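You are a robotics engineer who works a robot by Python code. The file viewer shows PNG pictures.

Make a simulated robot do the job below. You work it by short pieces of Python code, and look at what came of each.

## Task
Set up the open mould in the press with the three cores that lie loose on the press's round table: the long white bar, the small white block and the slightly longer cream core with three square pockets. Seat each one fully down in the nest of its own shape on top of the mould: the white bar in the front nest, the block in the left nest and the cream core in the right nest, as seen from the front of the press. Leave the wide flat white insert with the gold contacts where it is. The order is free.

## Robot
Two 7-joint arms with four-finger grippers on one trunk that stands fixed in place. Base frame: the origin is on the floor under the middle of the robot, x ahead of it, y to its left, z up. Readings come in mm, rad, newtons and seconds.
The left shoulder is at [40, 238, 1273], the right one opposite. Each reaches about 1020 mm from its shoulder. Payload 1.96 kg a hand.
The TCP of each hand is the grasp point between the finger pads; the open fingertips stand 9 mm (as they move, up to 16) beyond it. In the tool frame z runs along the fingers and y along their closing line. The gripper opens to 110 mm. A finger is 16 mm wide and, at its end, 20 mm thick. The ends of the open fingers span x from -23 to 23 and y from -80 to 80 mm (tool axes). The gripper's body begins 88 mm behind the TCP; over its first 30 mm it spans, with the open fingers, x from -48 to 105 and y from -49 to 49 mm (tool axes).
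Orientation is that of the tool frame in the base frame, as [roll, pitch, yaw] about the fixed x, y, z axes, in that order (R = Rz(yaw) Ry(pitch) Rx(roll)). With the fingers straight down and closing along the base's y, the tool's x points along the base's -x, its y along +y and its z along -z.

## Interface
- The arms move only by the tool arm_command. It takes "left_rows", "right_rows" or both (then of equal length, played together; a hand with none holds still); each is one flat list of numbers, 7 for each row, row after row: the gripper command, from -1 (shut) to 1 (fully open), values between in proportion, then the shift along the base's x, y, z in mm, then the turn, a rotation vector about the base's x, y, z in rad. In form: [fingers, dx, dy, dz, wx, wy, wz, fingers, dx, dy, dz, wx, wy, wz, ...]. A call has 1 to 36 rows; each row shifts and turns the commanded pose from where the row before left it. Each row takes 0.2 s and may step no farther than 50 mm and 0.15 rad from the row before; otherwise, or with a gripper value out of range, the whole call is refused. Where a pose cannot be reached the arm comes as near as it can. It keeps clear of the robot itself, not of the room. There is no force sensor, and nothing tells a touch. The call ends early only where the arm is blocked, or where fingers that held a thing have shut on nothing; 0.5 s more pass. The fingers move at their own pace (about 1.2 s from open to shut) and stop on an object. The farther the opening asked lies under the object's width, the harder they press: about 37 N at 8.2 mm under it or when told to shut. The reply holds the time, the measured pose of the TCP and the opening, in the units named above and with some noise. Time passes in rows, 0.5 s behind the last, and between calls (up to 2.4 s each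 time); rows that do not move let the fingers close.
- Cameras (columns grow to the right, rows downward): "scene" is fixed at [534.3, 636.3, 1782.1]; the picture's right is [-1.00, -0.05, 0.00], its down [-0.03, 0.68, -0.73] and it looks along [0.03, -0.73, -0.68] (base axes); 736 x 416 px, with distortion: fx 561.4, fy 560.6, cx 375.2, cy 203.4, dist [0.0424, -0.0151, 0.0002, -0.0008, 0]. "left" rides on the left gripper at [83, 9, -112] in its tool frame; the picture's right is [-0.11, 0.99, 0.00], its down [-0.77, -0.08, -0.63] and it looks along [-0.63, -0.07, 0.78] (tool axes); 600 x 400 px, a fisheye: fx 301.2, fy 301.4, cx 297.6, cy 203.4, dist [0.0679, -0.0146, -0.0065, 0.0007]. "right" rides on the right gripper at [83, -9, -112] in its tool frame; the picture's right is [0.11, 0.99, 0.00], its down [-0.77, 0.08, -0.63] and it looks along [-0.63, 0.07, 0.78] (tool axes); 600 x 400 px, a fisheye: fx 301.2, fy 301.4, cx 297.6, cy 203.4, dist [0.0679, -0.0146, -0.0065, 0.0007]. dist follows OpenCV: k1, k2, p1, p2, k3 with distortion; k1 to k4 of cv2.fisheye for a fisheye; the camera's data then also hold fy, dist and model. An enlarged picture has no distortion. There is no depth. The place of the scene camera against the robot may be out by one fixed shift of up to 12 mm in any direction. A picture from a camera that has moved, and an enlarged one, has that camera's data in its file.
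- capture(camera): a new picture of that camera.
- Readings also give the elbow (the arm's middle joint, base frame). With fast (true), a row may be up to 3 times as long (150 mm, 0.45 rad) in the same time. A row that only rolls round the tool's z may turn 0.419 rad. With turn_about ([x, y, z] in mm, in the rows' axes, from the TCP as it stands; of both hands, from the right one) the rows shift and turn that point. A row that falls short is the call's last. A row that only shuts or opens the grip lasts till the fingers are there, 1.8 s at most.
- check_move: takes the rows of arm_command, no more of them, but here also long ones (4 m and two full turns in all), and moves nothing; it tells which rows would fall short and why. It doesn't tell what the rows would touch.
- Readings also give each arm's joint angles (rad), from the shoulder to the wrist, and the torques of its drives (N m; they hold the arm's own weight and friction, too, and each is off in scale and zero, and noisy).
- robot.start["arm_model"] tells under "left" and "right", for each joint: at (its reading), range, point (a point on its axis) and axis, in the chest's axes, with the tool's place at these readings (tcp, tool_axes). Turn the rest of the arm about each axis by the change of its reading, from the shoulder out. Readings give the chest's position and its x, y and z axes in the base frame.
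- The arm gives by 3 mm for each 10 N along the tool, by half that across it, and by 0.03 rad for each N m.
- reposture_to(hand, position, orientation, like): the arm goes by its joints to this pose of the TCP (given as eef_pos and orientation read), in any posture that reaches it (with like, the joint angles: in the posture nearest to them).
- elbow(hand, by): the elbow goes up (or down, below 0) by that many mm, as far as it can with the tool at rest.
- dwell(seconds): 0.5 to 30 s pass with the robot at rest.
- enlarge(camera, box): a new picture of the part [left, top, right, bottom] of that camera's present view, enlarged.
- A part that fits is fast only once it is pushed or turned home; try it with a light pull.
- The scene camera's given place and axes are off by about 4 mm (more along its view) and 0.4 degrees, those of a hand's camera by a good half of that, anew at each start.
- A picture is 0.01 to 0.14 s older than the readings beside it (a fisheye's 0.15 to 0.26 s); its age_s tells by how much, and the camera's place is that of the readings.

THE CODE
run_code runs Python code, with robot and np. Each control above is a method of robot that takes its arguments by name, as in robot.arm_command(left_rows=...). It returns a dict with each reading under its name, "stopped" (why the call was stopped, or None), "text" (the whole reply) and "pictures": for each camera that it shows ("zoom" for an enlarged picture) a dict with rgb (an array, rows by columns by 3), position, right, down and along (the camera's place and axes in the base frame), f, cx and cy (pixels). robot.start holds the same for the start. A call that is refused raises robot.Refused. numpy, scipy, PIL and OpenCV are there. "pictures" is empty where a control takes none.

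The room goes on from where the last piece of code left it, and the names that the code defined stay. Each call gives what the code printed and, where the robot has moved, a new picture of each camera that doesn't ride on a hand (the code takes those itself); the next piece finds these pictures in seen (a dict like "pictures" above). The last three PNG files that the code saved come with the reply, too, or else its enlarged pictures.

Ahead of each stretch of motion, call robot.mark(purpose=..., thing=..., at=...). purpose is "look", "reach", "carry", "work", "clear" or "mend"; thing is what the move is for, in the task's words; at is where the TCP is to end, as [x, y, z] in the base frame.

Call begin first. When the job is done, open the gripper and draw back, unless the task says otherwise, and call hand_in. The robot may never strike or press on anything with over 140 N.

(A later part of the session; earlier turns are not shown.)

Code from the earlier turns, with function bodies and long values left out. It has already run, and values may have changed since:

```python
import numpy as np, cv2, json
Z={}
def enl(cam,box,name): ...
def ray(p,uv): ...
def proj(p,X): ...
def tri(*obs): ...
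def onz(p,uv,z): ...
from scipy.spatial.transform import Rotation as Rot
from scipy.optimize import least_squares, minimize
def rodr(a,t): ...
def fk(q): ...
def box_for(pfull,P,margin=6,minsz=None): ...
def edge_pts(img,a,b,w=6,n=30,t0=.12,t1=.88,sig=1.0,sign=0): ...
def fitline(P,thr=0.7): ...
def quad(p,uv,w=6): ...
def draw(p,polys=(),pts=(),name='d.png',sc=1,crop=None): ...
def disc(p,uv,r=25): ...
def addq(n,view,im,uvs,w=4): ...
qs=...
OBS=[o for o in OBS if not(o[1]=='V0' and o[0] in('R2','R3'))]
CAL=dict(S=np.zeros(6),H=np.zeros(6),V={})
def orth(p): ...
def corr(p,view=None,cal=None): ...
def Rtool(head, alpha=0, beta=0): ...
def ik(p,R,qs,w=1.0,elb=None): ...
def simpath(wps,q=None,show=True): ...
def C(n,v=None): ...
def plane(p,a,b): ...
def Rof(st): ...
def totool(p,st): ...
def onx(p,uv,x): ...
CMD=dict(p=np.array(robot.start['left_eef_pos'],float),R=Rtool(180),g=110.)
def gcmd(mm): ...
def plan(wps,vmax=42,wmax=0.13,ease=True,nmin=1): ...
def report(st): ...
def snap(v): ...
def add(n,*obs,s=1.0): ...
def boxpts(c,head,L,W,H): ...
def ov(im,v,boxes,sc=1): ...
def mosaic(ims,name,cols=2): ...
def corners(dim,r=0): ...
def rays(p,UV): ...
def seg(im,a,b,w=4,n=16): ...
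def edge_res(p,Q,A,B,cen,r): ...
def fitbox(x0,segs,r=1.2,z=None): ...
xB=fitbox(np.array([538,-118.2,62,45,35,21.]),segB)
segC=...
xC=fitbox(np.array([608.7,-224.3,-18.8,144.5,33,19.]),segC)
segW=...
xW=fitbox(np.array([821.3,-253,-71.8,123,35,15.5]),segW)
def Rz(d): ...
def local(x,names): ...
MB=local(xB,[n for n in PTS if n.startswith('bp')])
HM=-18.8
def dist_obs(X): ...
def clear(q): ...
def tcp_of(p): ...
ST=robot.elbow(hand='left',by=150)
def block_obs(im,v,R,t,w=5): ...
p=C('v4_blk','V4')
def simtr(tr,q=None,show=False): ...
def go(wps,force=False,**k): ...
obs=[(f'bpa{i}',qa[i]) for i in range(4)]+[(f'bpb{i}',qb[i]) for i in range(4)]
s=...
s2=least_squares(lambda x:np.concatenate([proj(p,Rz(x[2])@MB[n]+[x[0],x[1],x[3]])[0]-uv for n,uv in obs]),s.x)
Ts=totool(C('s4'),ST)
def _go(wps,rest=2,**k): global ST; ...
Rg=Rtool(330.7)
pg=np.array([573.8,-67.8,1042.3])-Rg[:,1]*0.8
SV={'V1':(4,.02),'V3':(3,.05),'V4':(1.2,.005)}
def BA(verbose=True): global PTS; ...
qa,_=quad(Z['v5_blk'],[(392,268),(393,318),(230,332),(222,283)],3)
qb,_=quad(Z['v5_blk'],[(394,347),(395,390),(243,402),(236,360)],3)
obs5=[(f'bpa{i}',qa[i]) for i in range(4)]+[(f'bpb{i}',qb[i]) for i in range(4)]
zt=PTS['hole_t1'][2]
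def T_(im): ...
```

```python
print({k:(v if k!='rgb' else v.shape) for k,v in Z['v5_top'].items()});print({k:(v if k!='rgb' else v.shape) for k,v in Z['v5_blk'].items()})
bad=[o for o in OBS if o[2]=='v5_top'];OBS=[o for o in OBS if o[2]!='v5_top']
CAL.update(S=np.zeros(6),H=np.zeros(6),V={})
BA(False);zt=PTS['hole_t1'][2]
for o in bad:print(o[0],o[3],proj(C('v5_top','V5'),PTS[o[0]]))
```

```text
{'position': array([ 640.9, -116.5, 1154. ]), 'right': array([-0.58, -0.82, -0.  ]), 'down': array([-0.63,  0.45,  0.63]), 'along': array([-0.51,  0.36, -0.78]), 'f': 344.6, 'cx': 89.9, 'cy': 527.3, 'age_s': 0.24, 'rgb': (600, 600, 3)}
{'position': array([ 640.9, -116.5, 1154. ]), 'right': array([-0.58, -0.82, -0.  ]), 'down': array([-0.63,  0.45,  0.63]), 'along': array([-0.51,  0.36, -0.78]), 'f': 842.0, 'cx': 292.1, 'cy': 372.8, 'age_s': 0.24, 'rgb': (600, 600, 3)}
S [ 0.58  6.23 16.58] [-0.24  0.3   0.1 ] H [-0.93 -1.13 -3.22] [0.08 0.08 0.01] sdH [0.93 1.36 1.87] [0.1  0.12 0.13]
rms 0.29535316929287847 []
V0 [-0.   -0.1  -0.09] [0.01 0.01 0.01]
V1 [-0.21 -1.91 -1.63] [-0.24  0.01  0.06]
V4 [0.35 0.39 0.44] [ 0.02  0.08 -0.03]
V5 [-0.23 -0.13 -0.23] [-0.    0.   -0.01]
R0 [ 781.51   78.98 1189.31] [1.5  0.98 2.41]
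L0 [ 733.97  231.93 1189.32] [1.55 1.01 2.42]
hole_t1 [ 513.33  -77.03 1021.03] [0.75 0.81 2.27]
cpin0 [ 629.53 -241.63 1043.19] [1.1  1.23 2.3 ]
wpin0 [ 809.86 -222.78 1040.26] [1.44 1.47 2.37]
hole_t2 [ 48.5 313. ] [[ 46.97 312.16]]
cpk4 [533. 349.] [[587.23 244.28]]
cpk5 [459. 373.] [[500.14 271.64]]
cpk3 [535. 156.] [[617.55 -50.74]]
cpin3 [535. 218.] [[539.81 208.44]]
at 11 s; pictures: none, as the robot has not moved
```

```python
add('cpk4',('V5','v5_top',(574,253)),s=2);add('cpk5',('V5','v5_top',(492,279)),s=2);add('cpin3',('V5','v5_top',(535,218)),s=2);add('hole_t2',('V5','v5_top',(48.5,313)),s=1.5)
BA(False);zt=PTS['hole_t1'][2]
for uv in [(540,171),(520,135),(60,221),(75,180)]:print(onx(T_('v5_blk'),uv,22.5))
for uv in [(118,280),(467,225)]:print('inner',onx(T_('v5_blk'),uv,10))
print('table in tool z',tcp_of(Z['V5'])[0][2]-zt)
def pnp(p,obs,M,R0_,t0):
    f=lambda x:np.concatenate([proj(p,Rot.from_rotvec(x[3:]).as_matrix()@R0_@M[n]+x[:3])[0]-uv for n,uv in obs])
    s=least_squares(f,np.r_[t0,0,0,0],loss='soft_l1');print('pnp t',s.x[:3],'rot',np.degrees(s.x[3:]),'rms',np.sqrt((s.fun**2).mean()).round(2))
    return s.x[:3],Rot.from_rotvec(s.x[3:]).as_matrix()@R0_
RB0=Rtool(330).T@Rz(60)
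tb,Rb=pnp(T_('v5_blk'),obs5,MB,RB0,[0,0,22])
```

```text
S [-0.23  6.87 14.52] [-0.24  0.37  0.12] H [-1.01 -1.55 -4.19] [0.1  0.12 0.03] sdH [0.94 1.43 1.95] [0.1  0.12 0.13]
rms 0.3533610291830532 []
V0 [-0.01 -0.15 -0.08] [ 0.01 -0.01  0.03]
V1 [ 0.5  -2.27 -0.45] [-0.23 -0.09  0.08]
V4 [0.45 0.48 0.33] [-0.03  0.04 -0.03]
V5 [-0.27 -0.15 -0.28] [ 0.    0.02 -0.02]
R0 [ 781.92   79.04 1188.34] [1.49 0.96 2.51]
L0 [ 734.42  232.48 1188.35] [1.55 0.94 2.51]
hole_t1 [ 512.69  -77.02 1019.8 ] [0.68 0.81 2.31]
cpin0 [ 628.98 -242.06 1042.15] [1.07 1.21 2.33]
wpin0 [ 809.82 -223.38 1039.08] [1.43 1.44 2.39]
[22.5  42.51 12.72]
[22.5  42.33 27.1 ]
[ 22.5  -37.15  11.65]
[ 22.5  -37.69  27.04]
inner [ 10.   -30.24  11.67]
inner [10.   32.11 19.33]
table in tool z 22.273346921245434
pnp t [ 1.22  0.27 22.21] rot [0.03 0.38 0.44] rms 0.17
at 11 s; pictures: none, as the robot has not moved
```

```python
def grip(mm,rest=1):
    global ST
    ST=robot.arm_command(left_rows=[gcmd(mm),0,0,0,0,0,0]*(1+rest));CMD['g']=mm;report(ST)
grip(37)
snap('V6');enl('left',[200,90,400,270],'v6_blk')
obs6=block_obs('v6_blk','V6',tcp_of(Z['V6'])[1]@Rb,tcp_of(Z['V6'])[0]+tcp_of(Z['V6'])[1]@tb,6)
tb6,Rb6=pnp(T_('v6_blk'),obs6,MB,RB0,[0,0,22])
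```

```text
t 12.4 stopped None pos [573.5, -68.0, 1041.9] off [-0.69 -0.9  -0.4 ] rot off deg [ 0.03 -0.02  0.14] gap 43.5
  q [1.878, 0.063, -2.021, 1.536, -1.616, 1.389, 0.426] elbow [466.7, 235.1, 1395.2] tau [22.98, 3.25, 9.43, -4.28, 0.07, -0.19, -0.19]
pnp t [ 1.05  0.24 23.38] rot [0.01 0.3  0.38] rms 0.18
at 12 s; pictures: scene, V6.png, v6_blk.png
```

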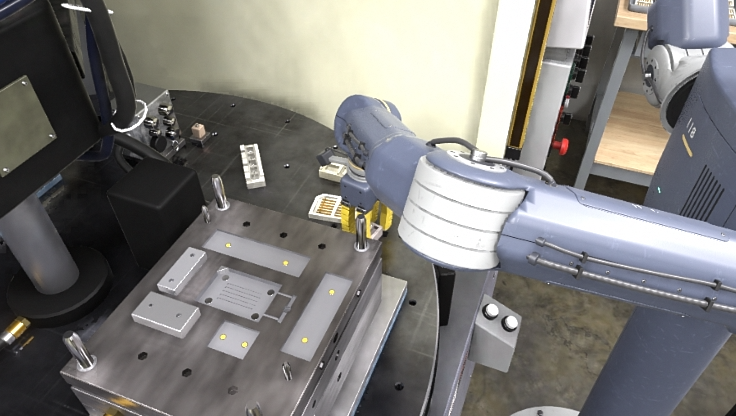

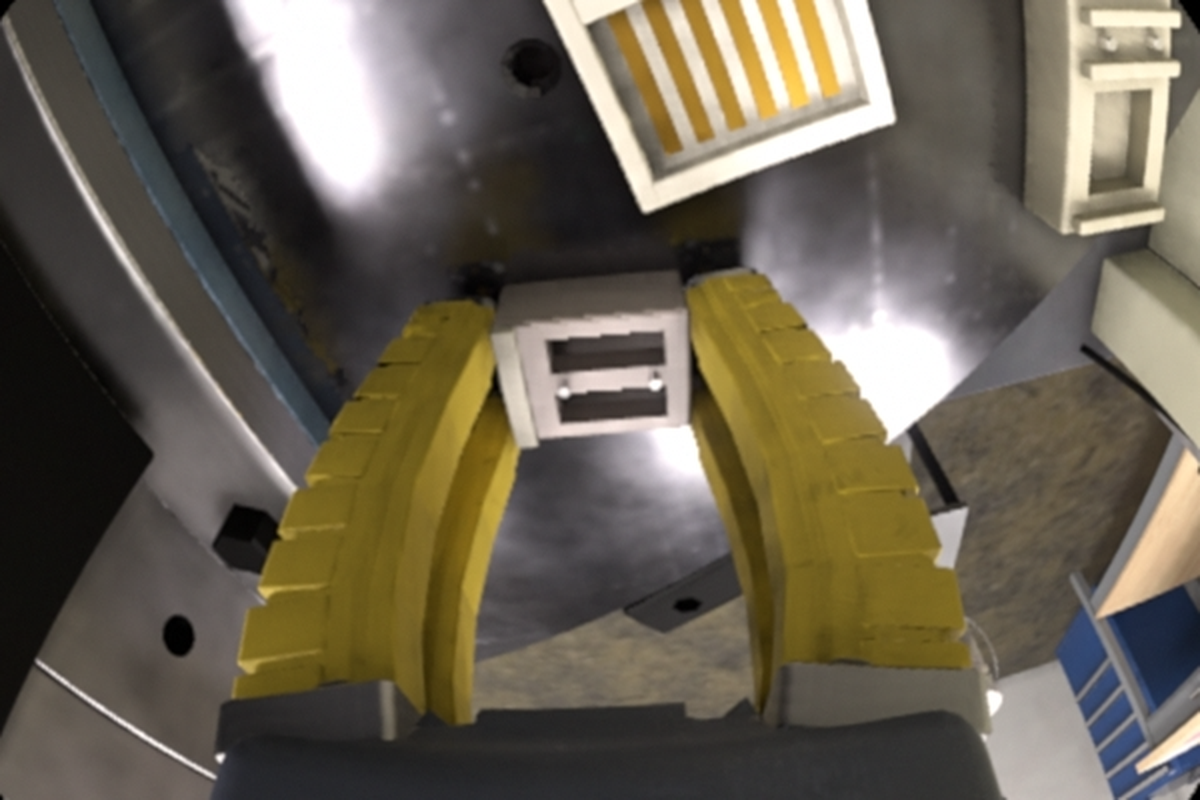

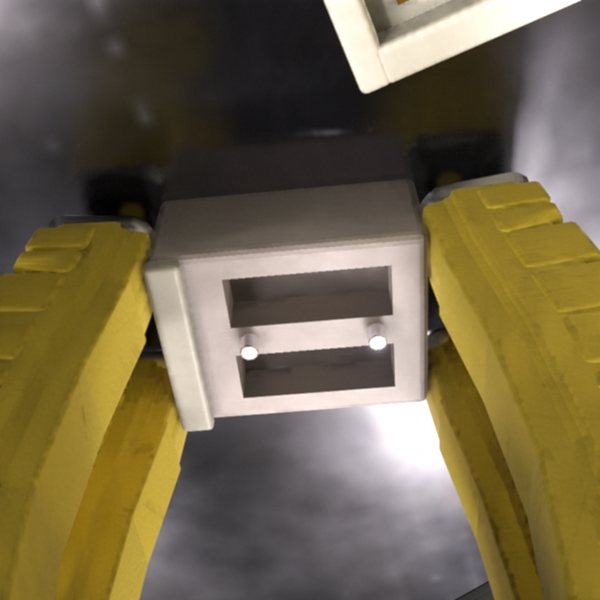

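```python
def nests():
    N={}
    for n in 'RFL':
        im={'R':'nR','F':'nF','L':'nL'}[n];N[n]=np.array([onz(C(im),uv,PTS['L0'][2]) for uv in qs['RFL'.index(n)]])
    return N
N=nests();Rp=Rtool(251.4);pl=N['L'].mean(0)-Rp@tb6;print(pl)
robot.mark(purpose='carry',thing='small white block',at=[float(v) for v in pl-[0,0,4]])
go([(CMD['p']+[0,0,90],CMD['R'],37),([615,10,1280],Rtool(305),37),([690,190,1285],Rtool(262),37),(pl+[0,0,55],Rp,37),(pl+[0,0,18],Rp,37,25)])
snap('V7');enl('left',[200,70,400,260],'v7_blk');enl('scene',[175,270,295,375],'s7')
```

```text
[ 717.88  260.31 1211.73]
clearance {'upper': (229, 'pin0'), 'elb': (142, 'pin0'), 'fore': (106, 'pin0'), 'wrist': (140, 'mould')} ik err 0.0 pred elbow [ 405.  405. 1464.]
19 rows
t 16.3 stopped None pos [718.8, 261.0, 1230.1] off [0.92 0.69 0.37] rot off deg [-0.16 -0.29  0.25] gap 42.9
  q [2.091, 0.452, -2.138, 1.121, -1.59, 1.82, -1.946] elbow [405.4, 406.6, 1460.3] tau [26.05, -1.96, 8.95, -6.73, 0.13, -0.14, -0.22]
at 16 s; pictures: scene, V7.png, v7_blk.png, s7.png
```

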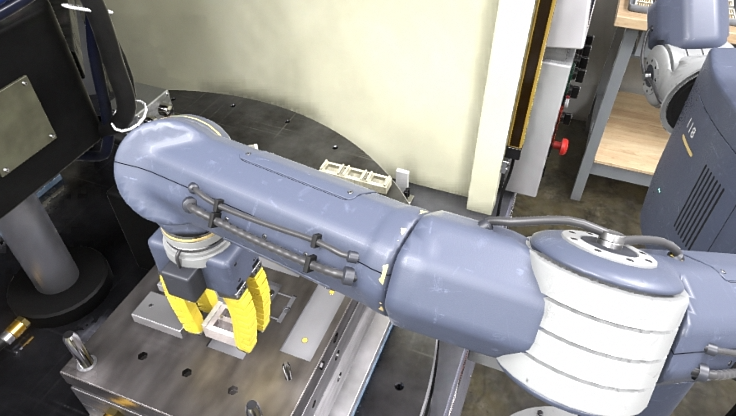

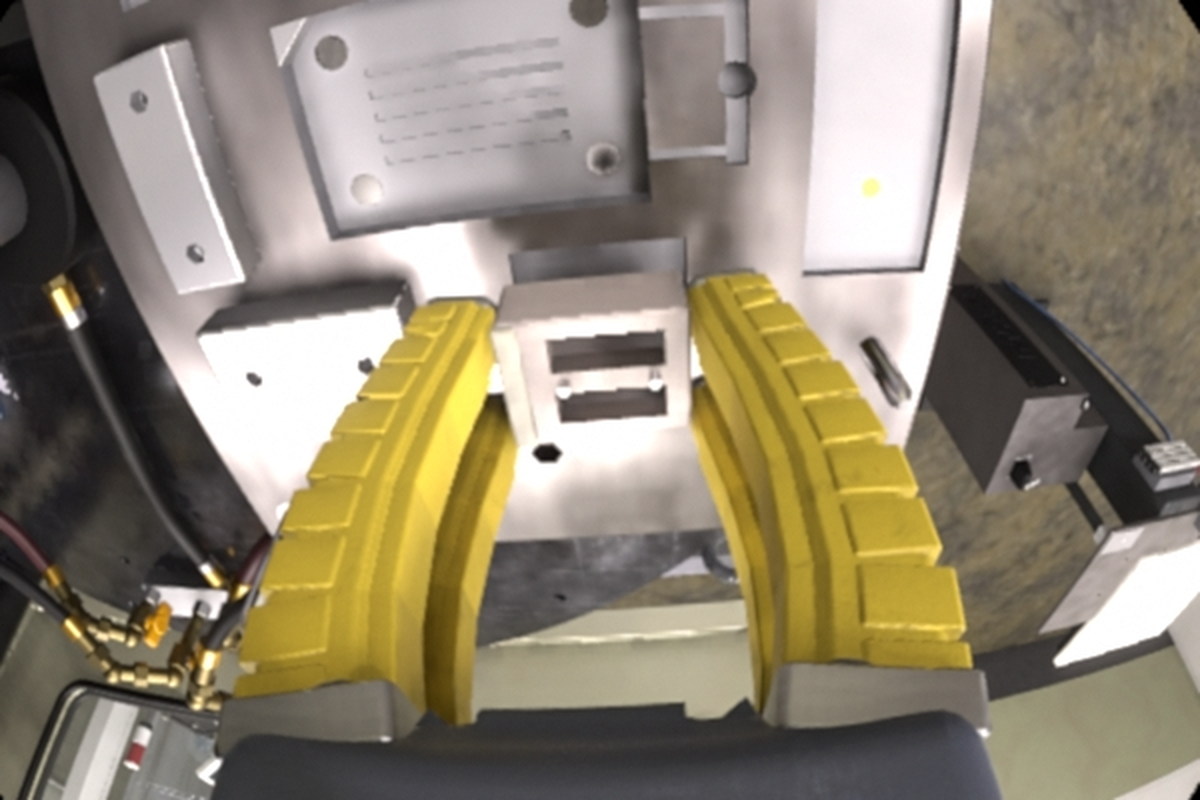

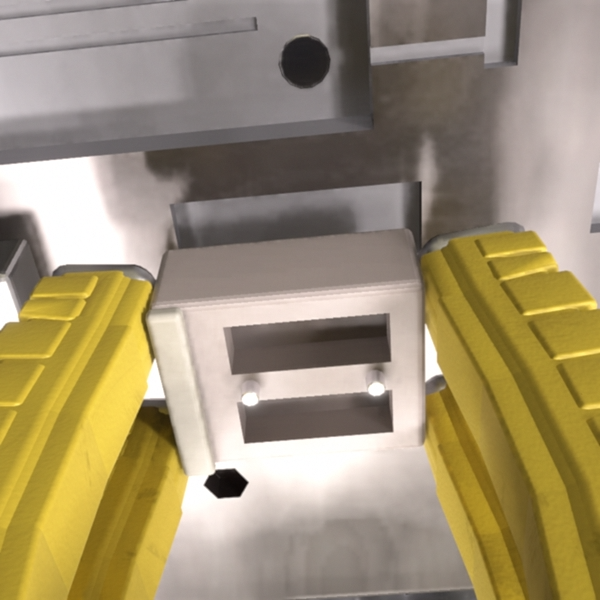

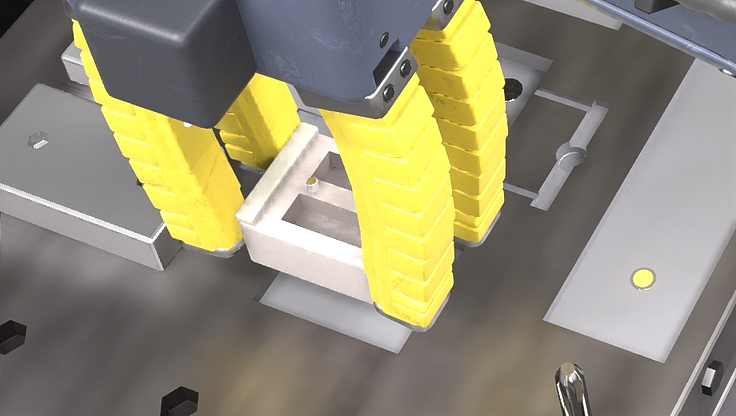

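```python
enl('left',[310,0,490,160],'v7_F');enl('left',[120,0,340,140],'v7_mid');enl('scene',[195,295,265,365],'s7b')
```

```text
at 16 s; pictures: v7_F.png, v7_mid.png, s7b.png
```

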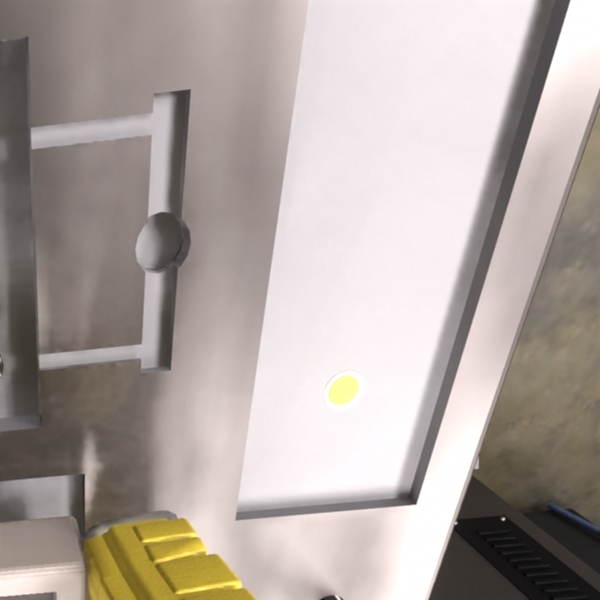

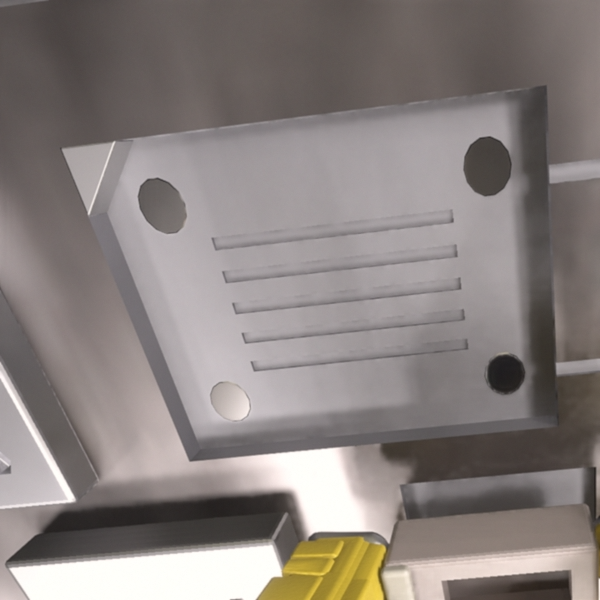

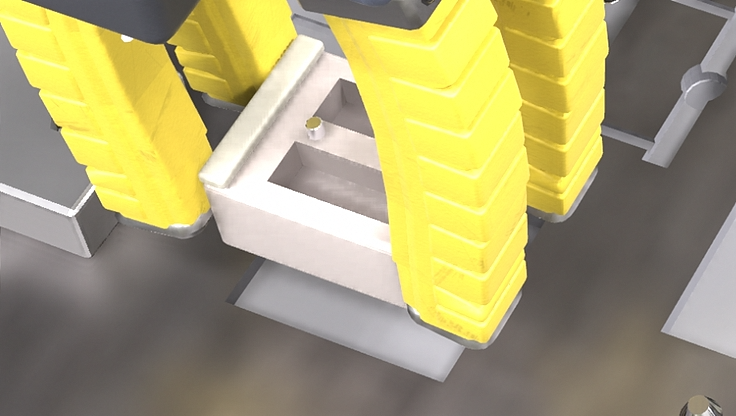

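```python
add('L0',('V7','v7_blk',(170.5,204)));add('L1',('V7','v7_blk',(421,181)))
add('F3',('V7','v7_F',(235.5,519.5)));add('F2',('V7','v7_F',(416,504)));add('Fdisc_l',('V7','v7_F',disc(Z['v7_F'],(343,389),28)),s=.6)
for i,(a,b,c) in enumerate(zip([(162,205.5),(487,166),(504.5,373.5),(229.5,401)],[(226,163),(343,201.5),(302.5,263),(182.5,222)],[(208,373),(247,285),(322.5,297),(279.5,384)])):
    add(f'ej{i}',('V7','v7_mid',a),('S','z3',b),('V0','l_m',c))
add('R7',('V7','v7_mid',(61,148)),('S','nR',(155,285)));add('R8',('V7','v7_mid',(546,85)),('S','nR',(514,401)));add('R9',('V7','v7_mid',(189,461)),('S','z3',(145,222)))
t7,R7=tcp_of(Z['V7'])
obs7=block_obs('v7_blk',None,R7@Rb6,t7+R7@tb6,4)
for n,uv in obs7:add('h_'+n[2:],('V7','v7_blk',uv),s=.6)
add('h_b2',('S','s7b',(296,141)));add('h_b3',('S','s7b',(267,181.5)));add('h_a3',('S','s7b',(340,78)));add('h_pin',('S','s7b',(313,123)),('V7','v7_blk',(250,399)))
BA(False);zt=PTS['hole_t1'][2];N=nests()
tw,Rw=pnp(C('v7_blk','V7'),obs7,MB,Rz(HM),[717,260,1207]);print('nest',N['L'].mean(0),'offset',tw-N['L'].mean(0))
print('by triangulation',np.mean([PTS['h_'+n[2:]]-Rw@MB[n] for n in('bpb2','bpb3','bpa3')],0)-N['L'].mean(0))
tb7,Rb7=pnp(T_('v7_blk'),obs7,MB,RB0,[0,0,22])
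print(np.linalg.norm(N['R']-np.roll(N['R'],1,0),axis=1),np.degrees(np.arctan2(*(N['R'][0]-N['R'][1])[1::-1])))
K=corners(xB[3:])@Rw.T+tw;K2=K[:4].copy();K2[:,2]=N['L'][0,2]
mosaic([ov('v7_blk','V7',[(K[:4],N['L'],K2)]),ov('s7b','S',[(K[:4],N['L'],K2)])],'m1.png')
```

```text
S [ 3.28  5.23 13.16] [-0.3   0.14 -0.03] H [-1.41 -2.08 -5.22] [ 0.03  0.14 -0.12] sdH [0.79 1.51 1.97] [0.08 0.1  0.09]
rms 1.216677710684615 [('h_b2', 's7b', array([-15.8,  -0.9])), ('h_b3', 's7b', array([11.1,  0.8]))]
V0 [ 0.24  0.04 -0.36] [0.01 0.04 0.01]
V1 [-0.02 -0.92  0.2 ] [-0.13  0.02  0.03]
V4 [0.44 0.61 0.27] [-0.07  0.06 -0.04]
V5 [-0.27  0.11 -0.29] [-0.    0.02 -0.02]
V7 [-0.3  -0.61  0.24] [ 0.   -0.06  0.01]
R0 [ 781.67   80.27 1189.81] [0.85 0.65 2.47]
L0 [ 733.37  233.59 1189.87] [0.85 0.59 2.47]
hole_t1 [ 513.24  -77.19 1020.4 ] [0.6  0.76 2.46]
cpin0 [ 630.35 -241.88 1042.75] [0.79 1.07 2.49]
wpin0 [ 811.31 -222.45 1039.73] [1.02 1.24 2.53]
pnp t [ 717.18  258.81 1206.49] rot [-0.34 -0.32  0.33] rms 0.17
nest [ 716.2   260.38 1189.87] offset [ 0.97 -1.57 16.62]
by triangulation [ 1.04 -1.51 16.26]
pnp t [ 2.   -0.09 22.86] rot [0.12 0.2  0.22] rms 0.17
[ 37.93 149.64  37.93 149.67] -18.67575923480295
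at 16 s; pictures: m1.png
```

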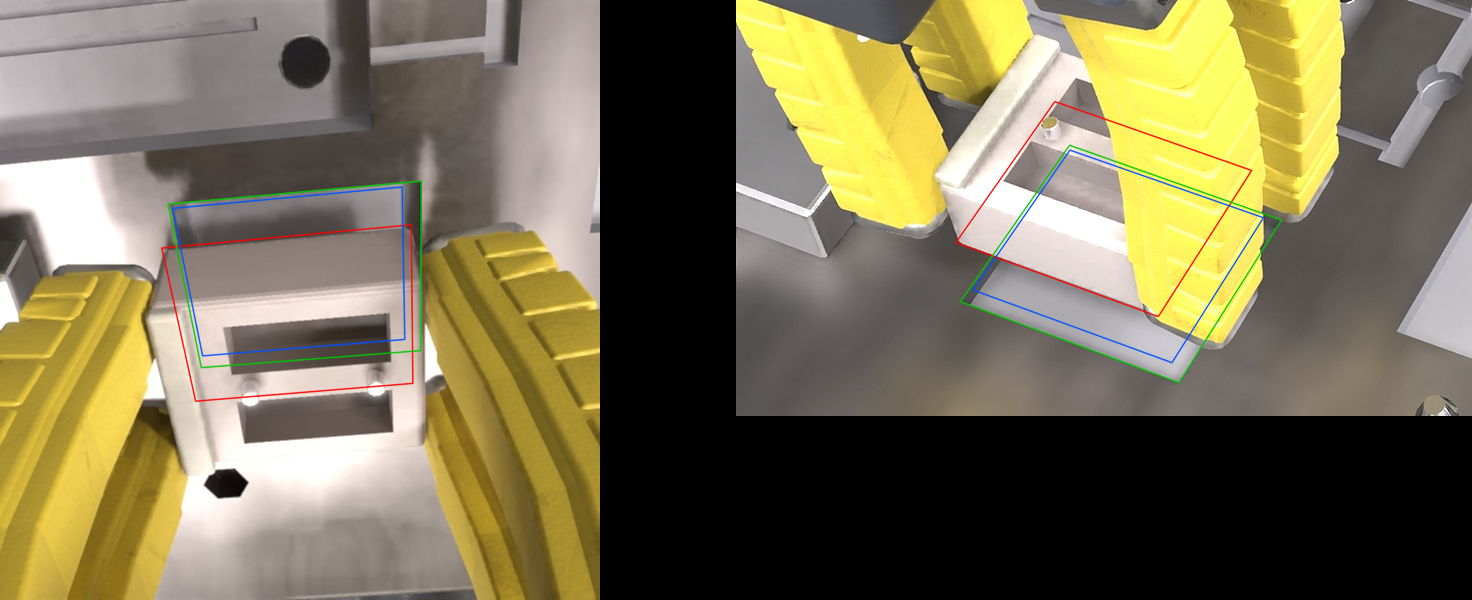

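```python
OBS=[o for o in OBS if not(o[2]=='s7b' and o[0] in('h_b2','h_b3'))]
add('h_b3',('S','s7b',(296,141)));add('h_b2',('S','s7b',(267,181.5)))
BA(False);zt=PTS['hole_t1'][2];N=nests()
tw,Rw=pnp(C('v7_blk','V7'),obs7,MB,Rz(-18.7),[717,260,1207]);off=tw-N['L'].mean(0);print('offset',off)
dR=Rot.from_rotvec(-0.8*Rot.from_matrix(Rw@Rz(-18.7).T).as_rotvec()).as_matrix()
go([(CMD['p']-off+[0,0,2.0],dR@CMD['R'],37,8)])
snap('V8');enl('left',[200,70,400,260],'v8_blk');enl('scene',[195,300,265,370],'s8')
```

```text
S [ 2.82  4.91 12.95] [-0.33  0.16 -0.03] H [-1.54 -2.04 -5.02] [ 0.03  0.15 -0.11] sdH [0.8  1.49 1.94] [0.08 0.1  0.09]
rms 0.45889474998279617 [('L0', 'v7_blk', array([-3. , -0.1]))]
V0 [ 0.23  0.07 -0.39] [0.   0.05 0.02]
V1 [ 0.21 -0.95  0.17] [-0.15  0.    0.02]
V4 [0.42 0.61 0.26] [-0.07  0.06 -0.03]
V5 [-0.27  0.14 -0.32] [-0.    0.02 -0.02]
V7 [-0.3  -0.68  0.31] [ 0.01 -0.06 -0.  ]
R0 [ 781.82   80.25 1189.73] [0.85 0.65 2.44]
L0 [ 733.57  233.58 1189.79] [0.85 0.6  2.44]
hole_t1 [ 513.24  -77.04 1020.39] [0.6  0.76 2.43]
cpin0 [ 630.3  -241.67 1042.73] [0.8  1.07 2.46]
wpin0 [ 811.25 -222.24 1039.69] [1.03 1.23 2.51]
pnp t [ 717.32  258.87 1206.25] rot [-0.34 -0.3   0.24] rms 0.17
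offset [ 0.89 -1.5  16.46]
clearance {'upper': (353, 'mould'), 'elb': (297, 'mould'), 'fore': (253, 'mould'), 'wrist': (126, 'mould')} ik err 0.0 pred elbow [ 407.  409. 1455.]
5 rows
t 17.4 stopped None pos [717.7, 261.4, 1214.0] off [ 0.71 -0.41 -1.27] rot off deg [-0.36 -0.49  0.05] gap 42.9
  q [2.075, 0.464, -2.133, 1.148, -1.593, 1.792, -1.923] elbow [408.6, 415.4, 1453.6] tau [25.66, -2.42, 8.97, -6.84, 0.19, -0.13, -0.3]
at 17 s; pictures: scene, V8.png, v8_blk.png, s8.png
```

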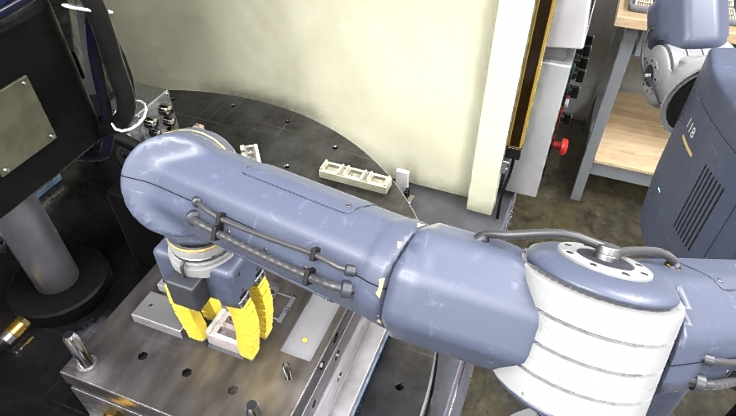

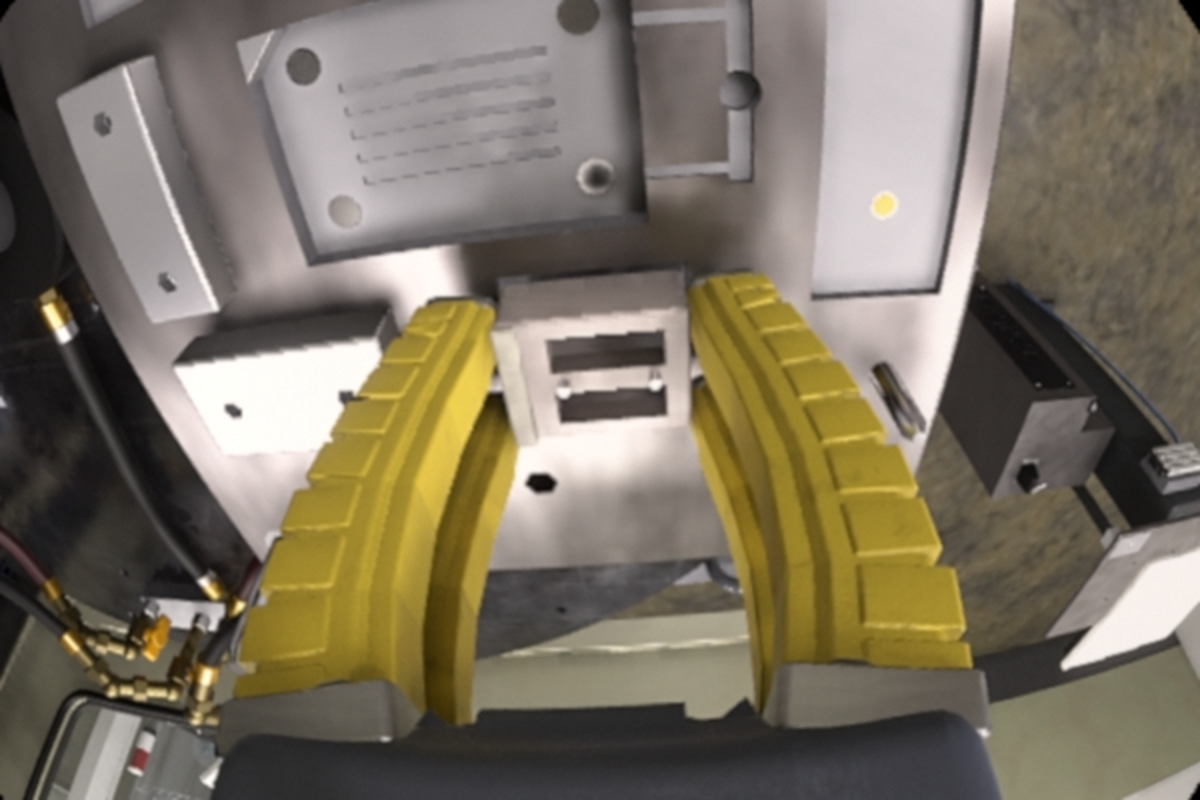

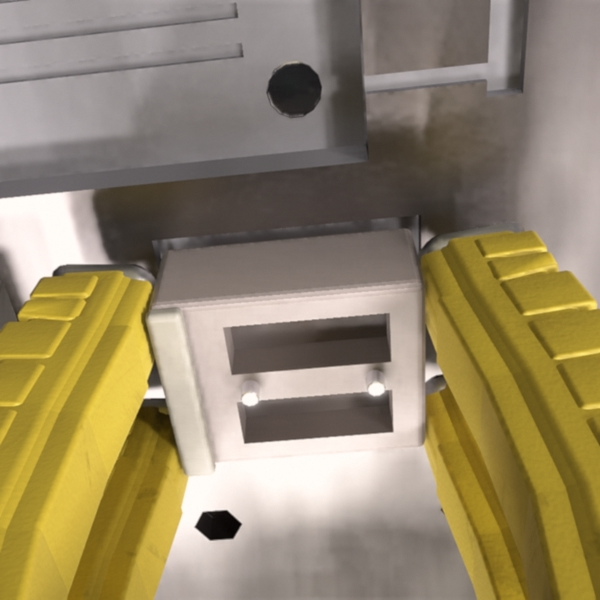

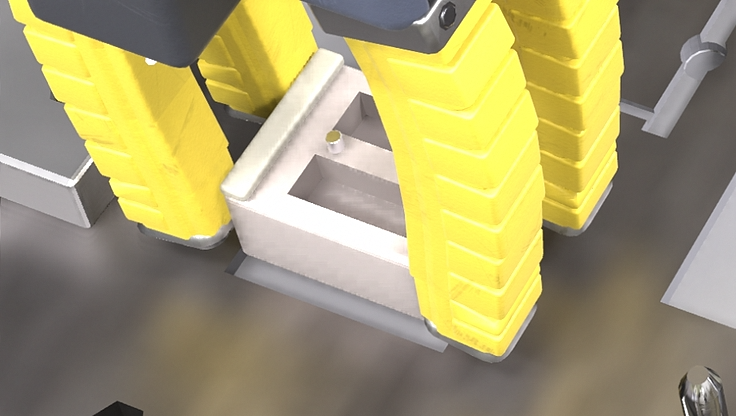

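```python
def fitview(v,obs):
    f=lambda x:np.concatenate([proj(corr(Z[im],v,dict(CAL,V={v:x})),PTS[n])[0]-uv for im,n,uv in obs]+[x/np.repeat([.7,.0012],3)])
    s=least_squares(f,np.zeros(6),x_scale=np.repeat([.7,.0012],3),loss='soft_l1',f_scale=2);CAL['V'][v]=s.x;print('view',v,s.x[:3],np.degrees(s.x[3:]),s.fun[:-6].round(1))
fitview('V8',[('v8_blk','L0',(152,240)),('v8_blk','L1',(419.5,215)),('v8_blk','ej2',(294.5,89.5)),('V8','Fdisc_l',(441.7,102)),('V8','ej0',(151.5,33.3))])
tw,Rw=pnp(C('v8_blk','V8'),obs7,MB,Rz(-18.7),[717,260,1197]);off=tw-N['L'].mean(0);print('offset',off)
print('scene',tri((C('s8'),(333,135)),(C('v8_blk','V8'),(250,399)))[0]-Rw@MB['bpin_near']-N['L'].mean(0))
if np.abs(off[:2]).max()<1.2:
    robot.mark(purpose='carry',thing='small white block',at=[float(v) for v in CMD['p']-off-[0,0,5.5]])
    go([(CMD['p']-off*[.7,.7,1]-[0,0,5.5],CMD['R'],37,4)])
    snap('V9');enl('left',[200,70,400,260],'v9_blk');enl('scene',[195,300,265,370],'s9')
```

```text
view V8 [ 0.61 -0.72 -1.98] [0.02 0.02 0.  ] [-0.9  0.4  0.8 -0.7  0.  -0.2  0.7  0.6  0.1  0. ]
pnp t [ 715.75  258.72 1192.59] rot [-0.3  -0.36 -0.27] rms 0.17
offset [-0.68 -1.65  2.8 ]
scene [-0.7  -1.48  2.7 ]
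at 17 s; pictures: none, as the robot has not moved
```

```python
tgt=CMD['p']-off*[1,.95,1]-[0,0,5.5]
robot.mark(purpose='carry',thing='small white block',at=[float(v) for v in tgt])
go([(CMD['p']-off*[1,.95,0]-[0,0,1.6],CMD['R'],37,2.4),(tgt,CMD['R'],37,3.5)],ease=False)
snap('V9');enl('left',[200,70,400,260],'v9_blk');enl('scene',[195,300,265,370],'s9')
```

```text
clearance {'upper': (349, 'mould'), 'elb': (292, 'mould'), 'fore': (245, 'mould'), 'wrist': (117, 'mould')} ik err 0.0 pred elbow [ 408.  412. 1450.]
5 rows
t 18.5 stopped None pos [718.5, 263.5, 1209.9] off [0.83 0.12 2.94] rot off deg [-0.36 -0.49  0.1 ] gap 44.0
  q [2.066, 0.471, -2.131, 1.157, -1.597, 1.782, -1.916] elbow [407.0, 415.8, 1447.9] tau [23.32, -2.62, 8.0, -5.04, 0.17, -0.29, -0.21]
at 19 s; pictures: scene, V9.png, v9_blk.png, s9.png
```

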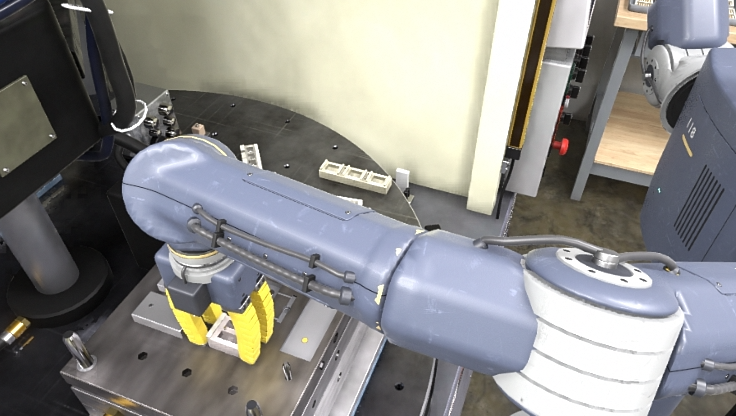

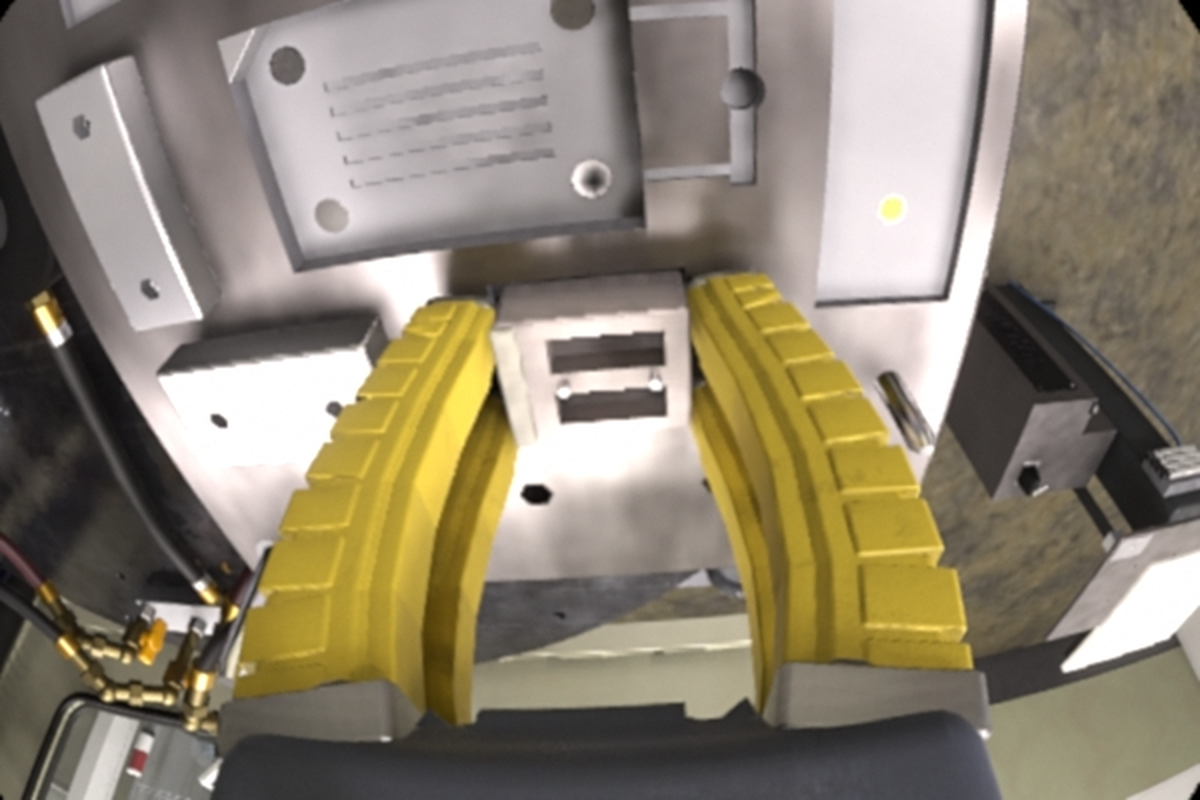

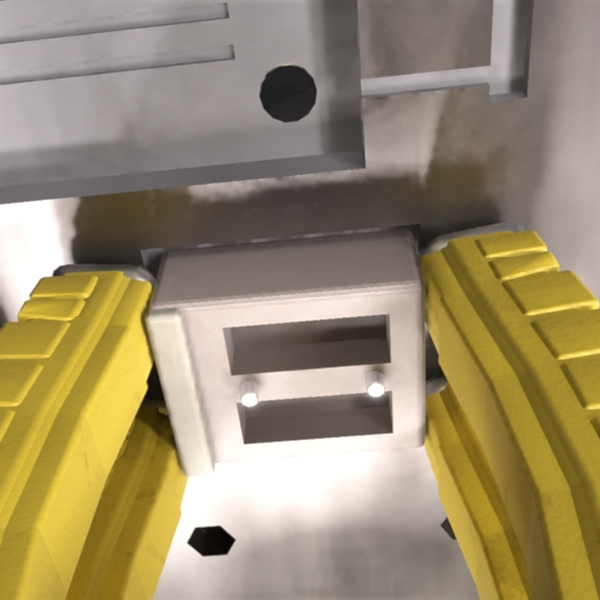

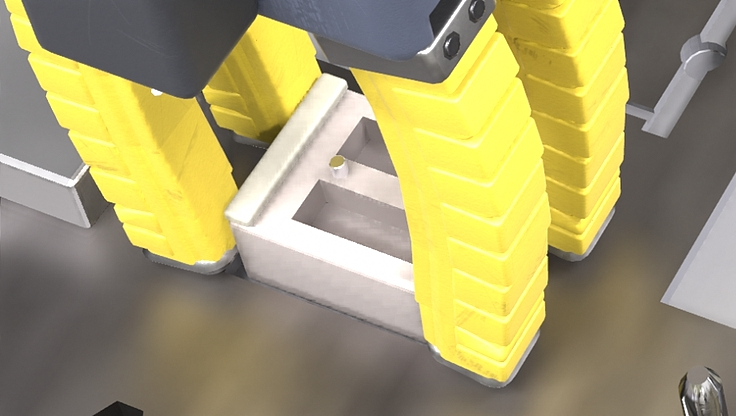

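```python
fitview('V9',[('v9_blk','L0',(140.5,250)),('v9_blk','L1',(418.5,224)),('v9_blk','ej2',(288,93.5)),('V9','Fdisc_l',(445.5,104)),('V9','ej0',(143.2,32.5))])
t9,R9=tcp_of(Z['V9']);obs9=block_obs('v9_blk',None,R9@Rb7,t9+R9@tb7,5)
tw,Rw=pnp(C('v9_blk','V9'),obs9,MB,Rz(-18.7),[717,260,1187]);off=tw-N['L'].mean(0);print('offset',off)
print('scene',tri((C('s9'),(337,161)),(C('v9_blk','V9'),(249.5,399.5)))[0]-Rw@MB['bpin_near']-N['L'].mean(0),'floor',PTS['Ldisc_far'][2]-PTS['L0'][2])
xC=fitbox(np.r_[609.3,-226,xC[2:]],segC);xW=fitbox(np.r_[822.8,-254.8,xW[2:]],segW)
MC=local(xC,[n for n in PTS if n.startswith('cp')]);MW=local(xW,[n for n in PTS if n.startswith('wp')]);print(MC,MW)
```

```text
view V9 [ 1.4  -1.17 -1.7 ] [ 0.03  0.03 -0.01] [-0.9  0.4  1.  -1.   0.1 -0.1  0.6  0.3  0.1  0.7]
pnp t [ 715.39  260.4  1186.33] rot [-0.16 -0.08 -0.32] rms 0.16
offset [-1.04  0.04 -3.46]
scene [-0.93  0.26 -3.68] floor -3.93432959070833
[ 609.16 -226.36  -18.68  145.48   33.77   18.88] rms 0.1 [(0, 1), (1, 2), (6, 7), (6, 7), (0, 4), (2, 6), (6, 7), (4, 5), (1, 2)]
[ 822.93 -254.54  -71.77  124.72   35.89   15.64] rms 0.15 [(1, 2), (6, 7), (7, 4), (4, 5), (2, 3), (1, 2), (1, 5), (4, 5)]
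{'cpin0': array([24.93, -7.73, 22.34]), 'cpin1': array([24.9 ,  8.12, 22.03]), 'cpin2': array([-25.08,  -7.67,  22.02]), 'cpin3': array([-25.08,   8.2 ,  22.21]), 'cpk0': array([62.35, -9.64, 19.1 ]), 'cpk1': array([61.94,  9.83, 19.1 ]), 'cpk2': array([12.52, -9.65, 19.11]), 'cpk3': array([12.19,  9.64, 19.13]), 'cpk4': array([-37.38,  -9.62,  19.12]), 'cpk5': array([-37.62,   9.59,  19.15])} {'wpin0': array([-34.33,  -0.99,  19.3 ]), 'wpin1': array([-11.42,  -0.9 ,  19.28]), 'wpin2': array([11.56, -1.09, 19.26]), 'wpin3': array([34.42, -0.82, 19.23])}
at 19 s; pictures: none, as the robot has not moved
```

```python
Rg=Rtool(341.3);pg=np.array([xC[0],xC[1],1042.0])-Rg@[1.5,0.3,0]
wps=[(CMD['p']+[0,0,45],CMD['R'],54,28),([695,190,1288],Rtool(265),54),([640,-20,1285],Rtool(310),54),([612,-205,1190],Rtool(338),52),(pg+[0,0,60],Rg,52)]
g0=CMD['g'];CMD['g']=54
rows,tr=plan(wps+[(pg,Rg,52)]);q,mn,em=simtr(tr,show=True);print(mn,em);CMD['g']=g0
```

```text
[ 718.  263. 1222.] [ 2.08  0.46 -2.14  1.13 -1.59  1.82 -1.95] [ 406.  408. 1458.] {'upper': 355, 'elb': 302, 'fore': 260, 'wrist': 132}
[ 718.  263. 1248.] [ 2.11  0.44 -2.15  1.09 -1.59  1.87 -2.  ] [ 403.  401. 1470.] {'upper': 365, 'elb': 318, 'fore': 286, 'wrist': 158}
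[ 712.  245. 1271.] [ 2.14  0.41 -2.14  1.08 -1.58  1.9  -1.9 ] [ 400.  390. 1483.] {'upper': 375, 'elb': 333, 'fore': 309, 'wrist': 181}
[ 698.  201. 1287.] [ 2.17  0.37 -2.11  1.12 -1.56  1.91 -1.71] [ 399.  372. 1496.] {'upper': 382, 'elb': 345, 'fore': 302, 'wrist': 197}
[ 688.  165. 1288.] [ 2.17  0.34 -2.09  1.16 -1.55  1.89 -1.51] [ 402.  358. 1500.] {'upper': 381, 'elb': 342, 'fore': 291, 'wrist': 185}
[ 678.  132. 1288.] [ 2.17  0.3  -2.06  1.19 -1.54  1.88 -1.31] [ 405.  342. 1503.] {'upper': 379, 'elb': 331, 'fore': 281, 'wrist': 172}
[ 669.   99. 1287.] [ 2.17  0.26 -2.04  1.2  -1.53  1.87 -1.12] [ 408.  325. 1505.] {'upper': 369, 'elb': 321, 'fore': 275, 'wrist': 165}
[ 660.   66. 1287.] [ 2.17  0.22 -2.02  1.21 -1.52  1.86 -0.94] [ 411.  305. 1507.] {'upper': 359, 'elb': 311, 'fore': 272, 'wrist': 164}
[ 652.   33. 1286.] [ 2.16  0.17 -2.    1.2  -1.51  1.86 -0.77] [ 414.  283. 1508.] {'upper': 347, 'elb': 301, 'fore': 271, 'wrist': 170}
[ 644.   -1. 1286.] [ 2.16  0.11 -1.98  1.18 -1.5   1.85 -0.6 ] [ 416.  259. 1507.] {'upper': 335, 'elb': 293, 'fore': 271, 'wrist': 182}
[ 637.  -36. 1284.] [ 2.15  0.05 -1.97  1.14 -1.49  1.85 -0.46] [ 418.  231. 1506.] {'upper': 321, 'elb': 285, 'fore': 271, 'wrist': 200}
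[ 631.  -76. 1274.] [ 2.13 -0.02 -1.95  1.1  -1.48  1.84 -0.33] [ 420.  197. 1498.] {'upper': 303, 'elb': 273, 'fore': 267, 'wrist': 221}
[ 624. -119. 1257.] [ 2.1  -0.11 -1.95  1.04 -1.47  1.83 -0.2 ] [ 422.  160. 1485.] {'upper': 282, 'elb': 260, 'fore': 259, 'wrist': 239}
[ 619. -159. 1235.] [ 2.07 -0.19 -1.95  0.97 -1.47  1.81 -0.08] [ 423.  125. 1467.] {'upper': 263, 'elb': 247, 'fore': 248, 'wrist': 260}
[ 614. -190. 1210.] [ 2.03 -0.26 -1.95  0.92 -1.48  1.79  0.04] [ 422.   97. 1448.] {'upper': 246, 'elb': 235, 'fore': 238, 'wrist': 276}
[ 611. -208. 1183.] [ 1.99 -0.29 -1.96  0.9  -1.48  1.76  0.15] [ 424.   81. 1430.] {'upper': 232, 'elb': 222, 'fore': 226, 'wrist': 283}
[ 609. -220. 1145.] [ 1.93 -0.31 -1.97  0.9  -1.5   1.7   0.23] [ 429.   72. 1407.] {'upper': 212, 'elb': 202, 'fore': 207, 'wrist': 284}
[ 608. -226. 1102.] [ 1.87 -0.32 -1.98  0.92 -1.52  1.64  0.31] [ 435.   69. 1382.] {'upper': 190, 'elb': 179, 'fore': 185, 'wrist': 284}
[ 608. -226. 1062.] [ 1.81 -0.32 -2.    0.93 -1.54  1.58  0.35] [ 441.   69. 1358.] {'upper': 170, 'elb': 157, 'fore': 164, 'wrist': 284}
[ 608. -226. 1042.] [ 1.78 -0.33 -2.01  0.93 -1.55  1.55  0.36] [ 443.   68. 1345.] {'upper': 160, 'elb': 147, 'fore': 155, 'wrist': 284}
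{'upper': (160, 'pin0'), 'elb': (147, 'pin0'), 'fore': (155, 'pin0'), 'wrist': (132, 'mould')} 0.001632922462460237
at 19 s; pictures: none, as the robot has not moved
```

```python
robot.mark(purpose='clear',thing='small white block',at=[float(v) for v in CMD['p']+[0,0,45]])
grip(54,rest=0)
robot.mark(purpose='reach',thing='cream core with three square pockets',at=[float(v) for v in pg])
go(wps)
snap('V10');enl('left',[210,20,390,280],'v10_c');enl('scene',[195,305,275,365],'s10')
```

```text
t 19.5 stopped None pos [716.8, 263.3, 1208.0] off [-0.87 -0.08  1.04] rot off deg [-0.21 -0.23  0.1 ] gap 54.4
  q [2.065, 0.468, -2.133, 1.154, -1.597, 1.784, -1.918] elbow [406.7, 414.9, 1455.4] tau [24.31, -1.53, 8.05, -5.35, 0.08, 0.01, -0.35]
clearance {'upper': (190, 'pin0'), 'elb': (179, 'pin0'), 'fore': (185, 'pin0'), 'wrist': (132, 'mould')} ik err 0.0 pred elbow [ 435.   69. 1382.]
21 rows
t 24.0 stopped None pos [609.1, -225.9, 1102.6] off [ 1.27 -0.3   0.6 ] rot off deg [ 0.18 -0.12 -0.09] gap 52.4
  q [1.878, -0.333, -1.997, 0.902, -1.499, 1.639, 0.295] elbow [431.8, 64.2, 1387.5] tau [24.08, 5.92, 7.76, -5.96, -0.04, -0.35, -0.18]
at 24 s; pictures: scene, V10.png, v10_c.png, s10.png
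```

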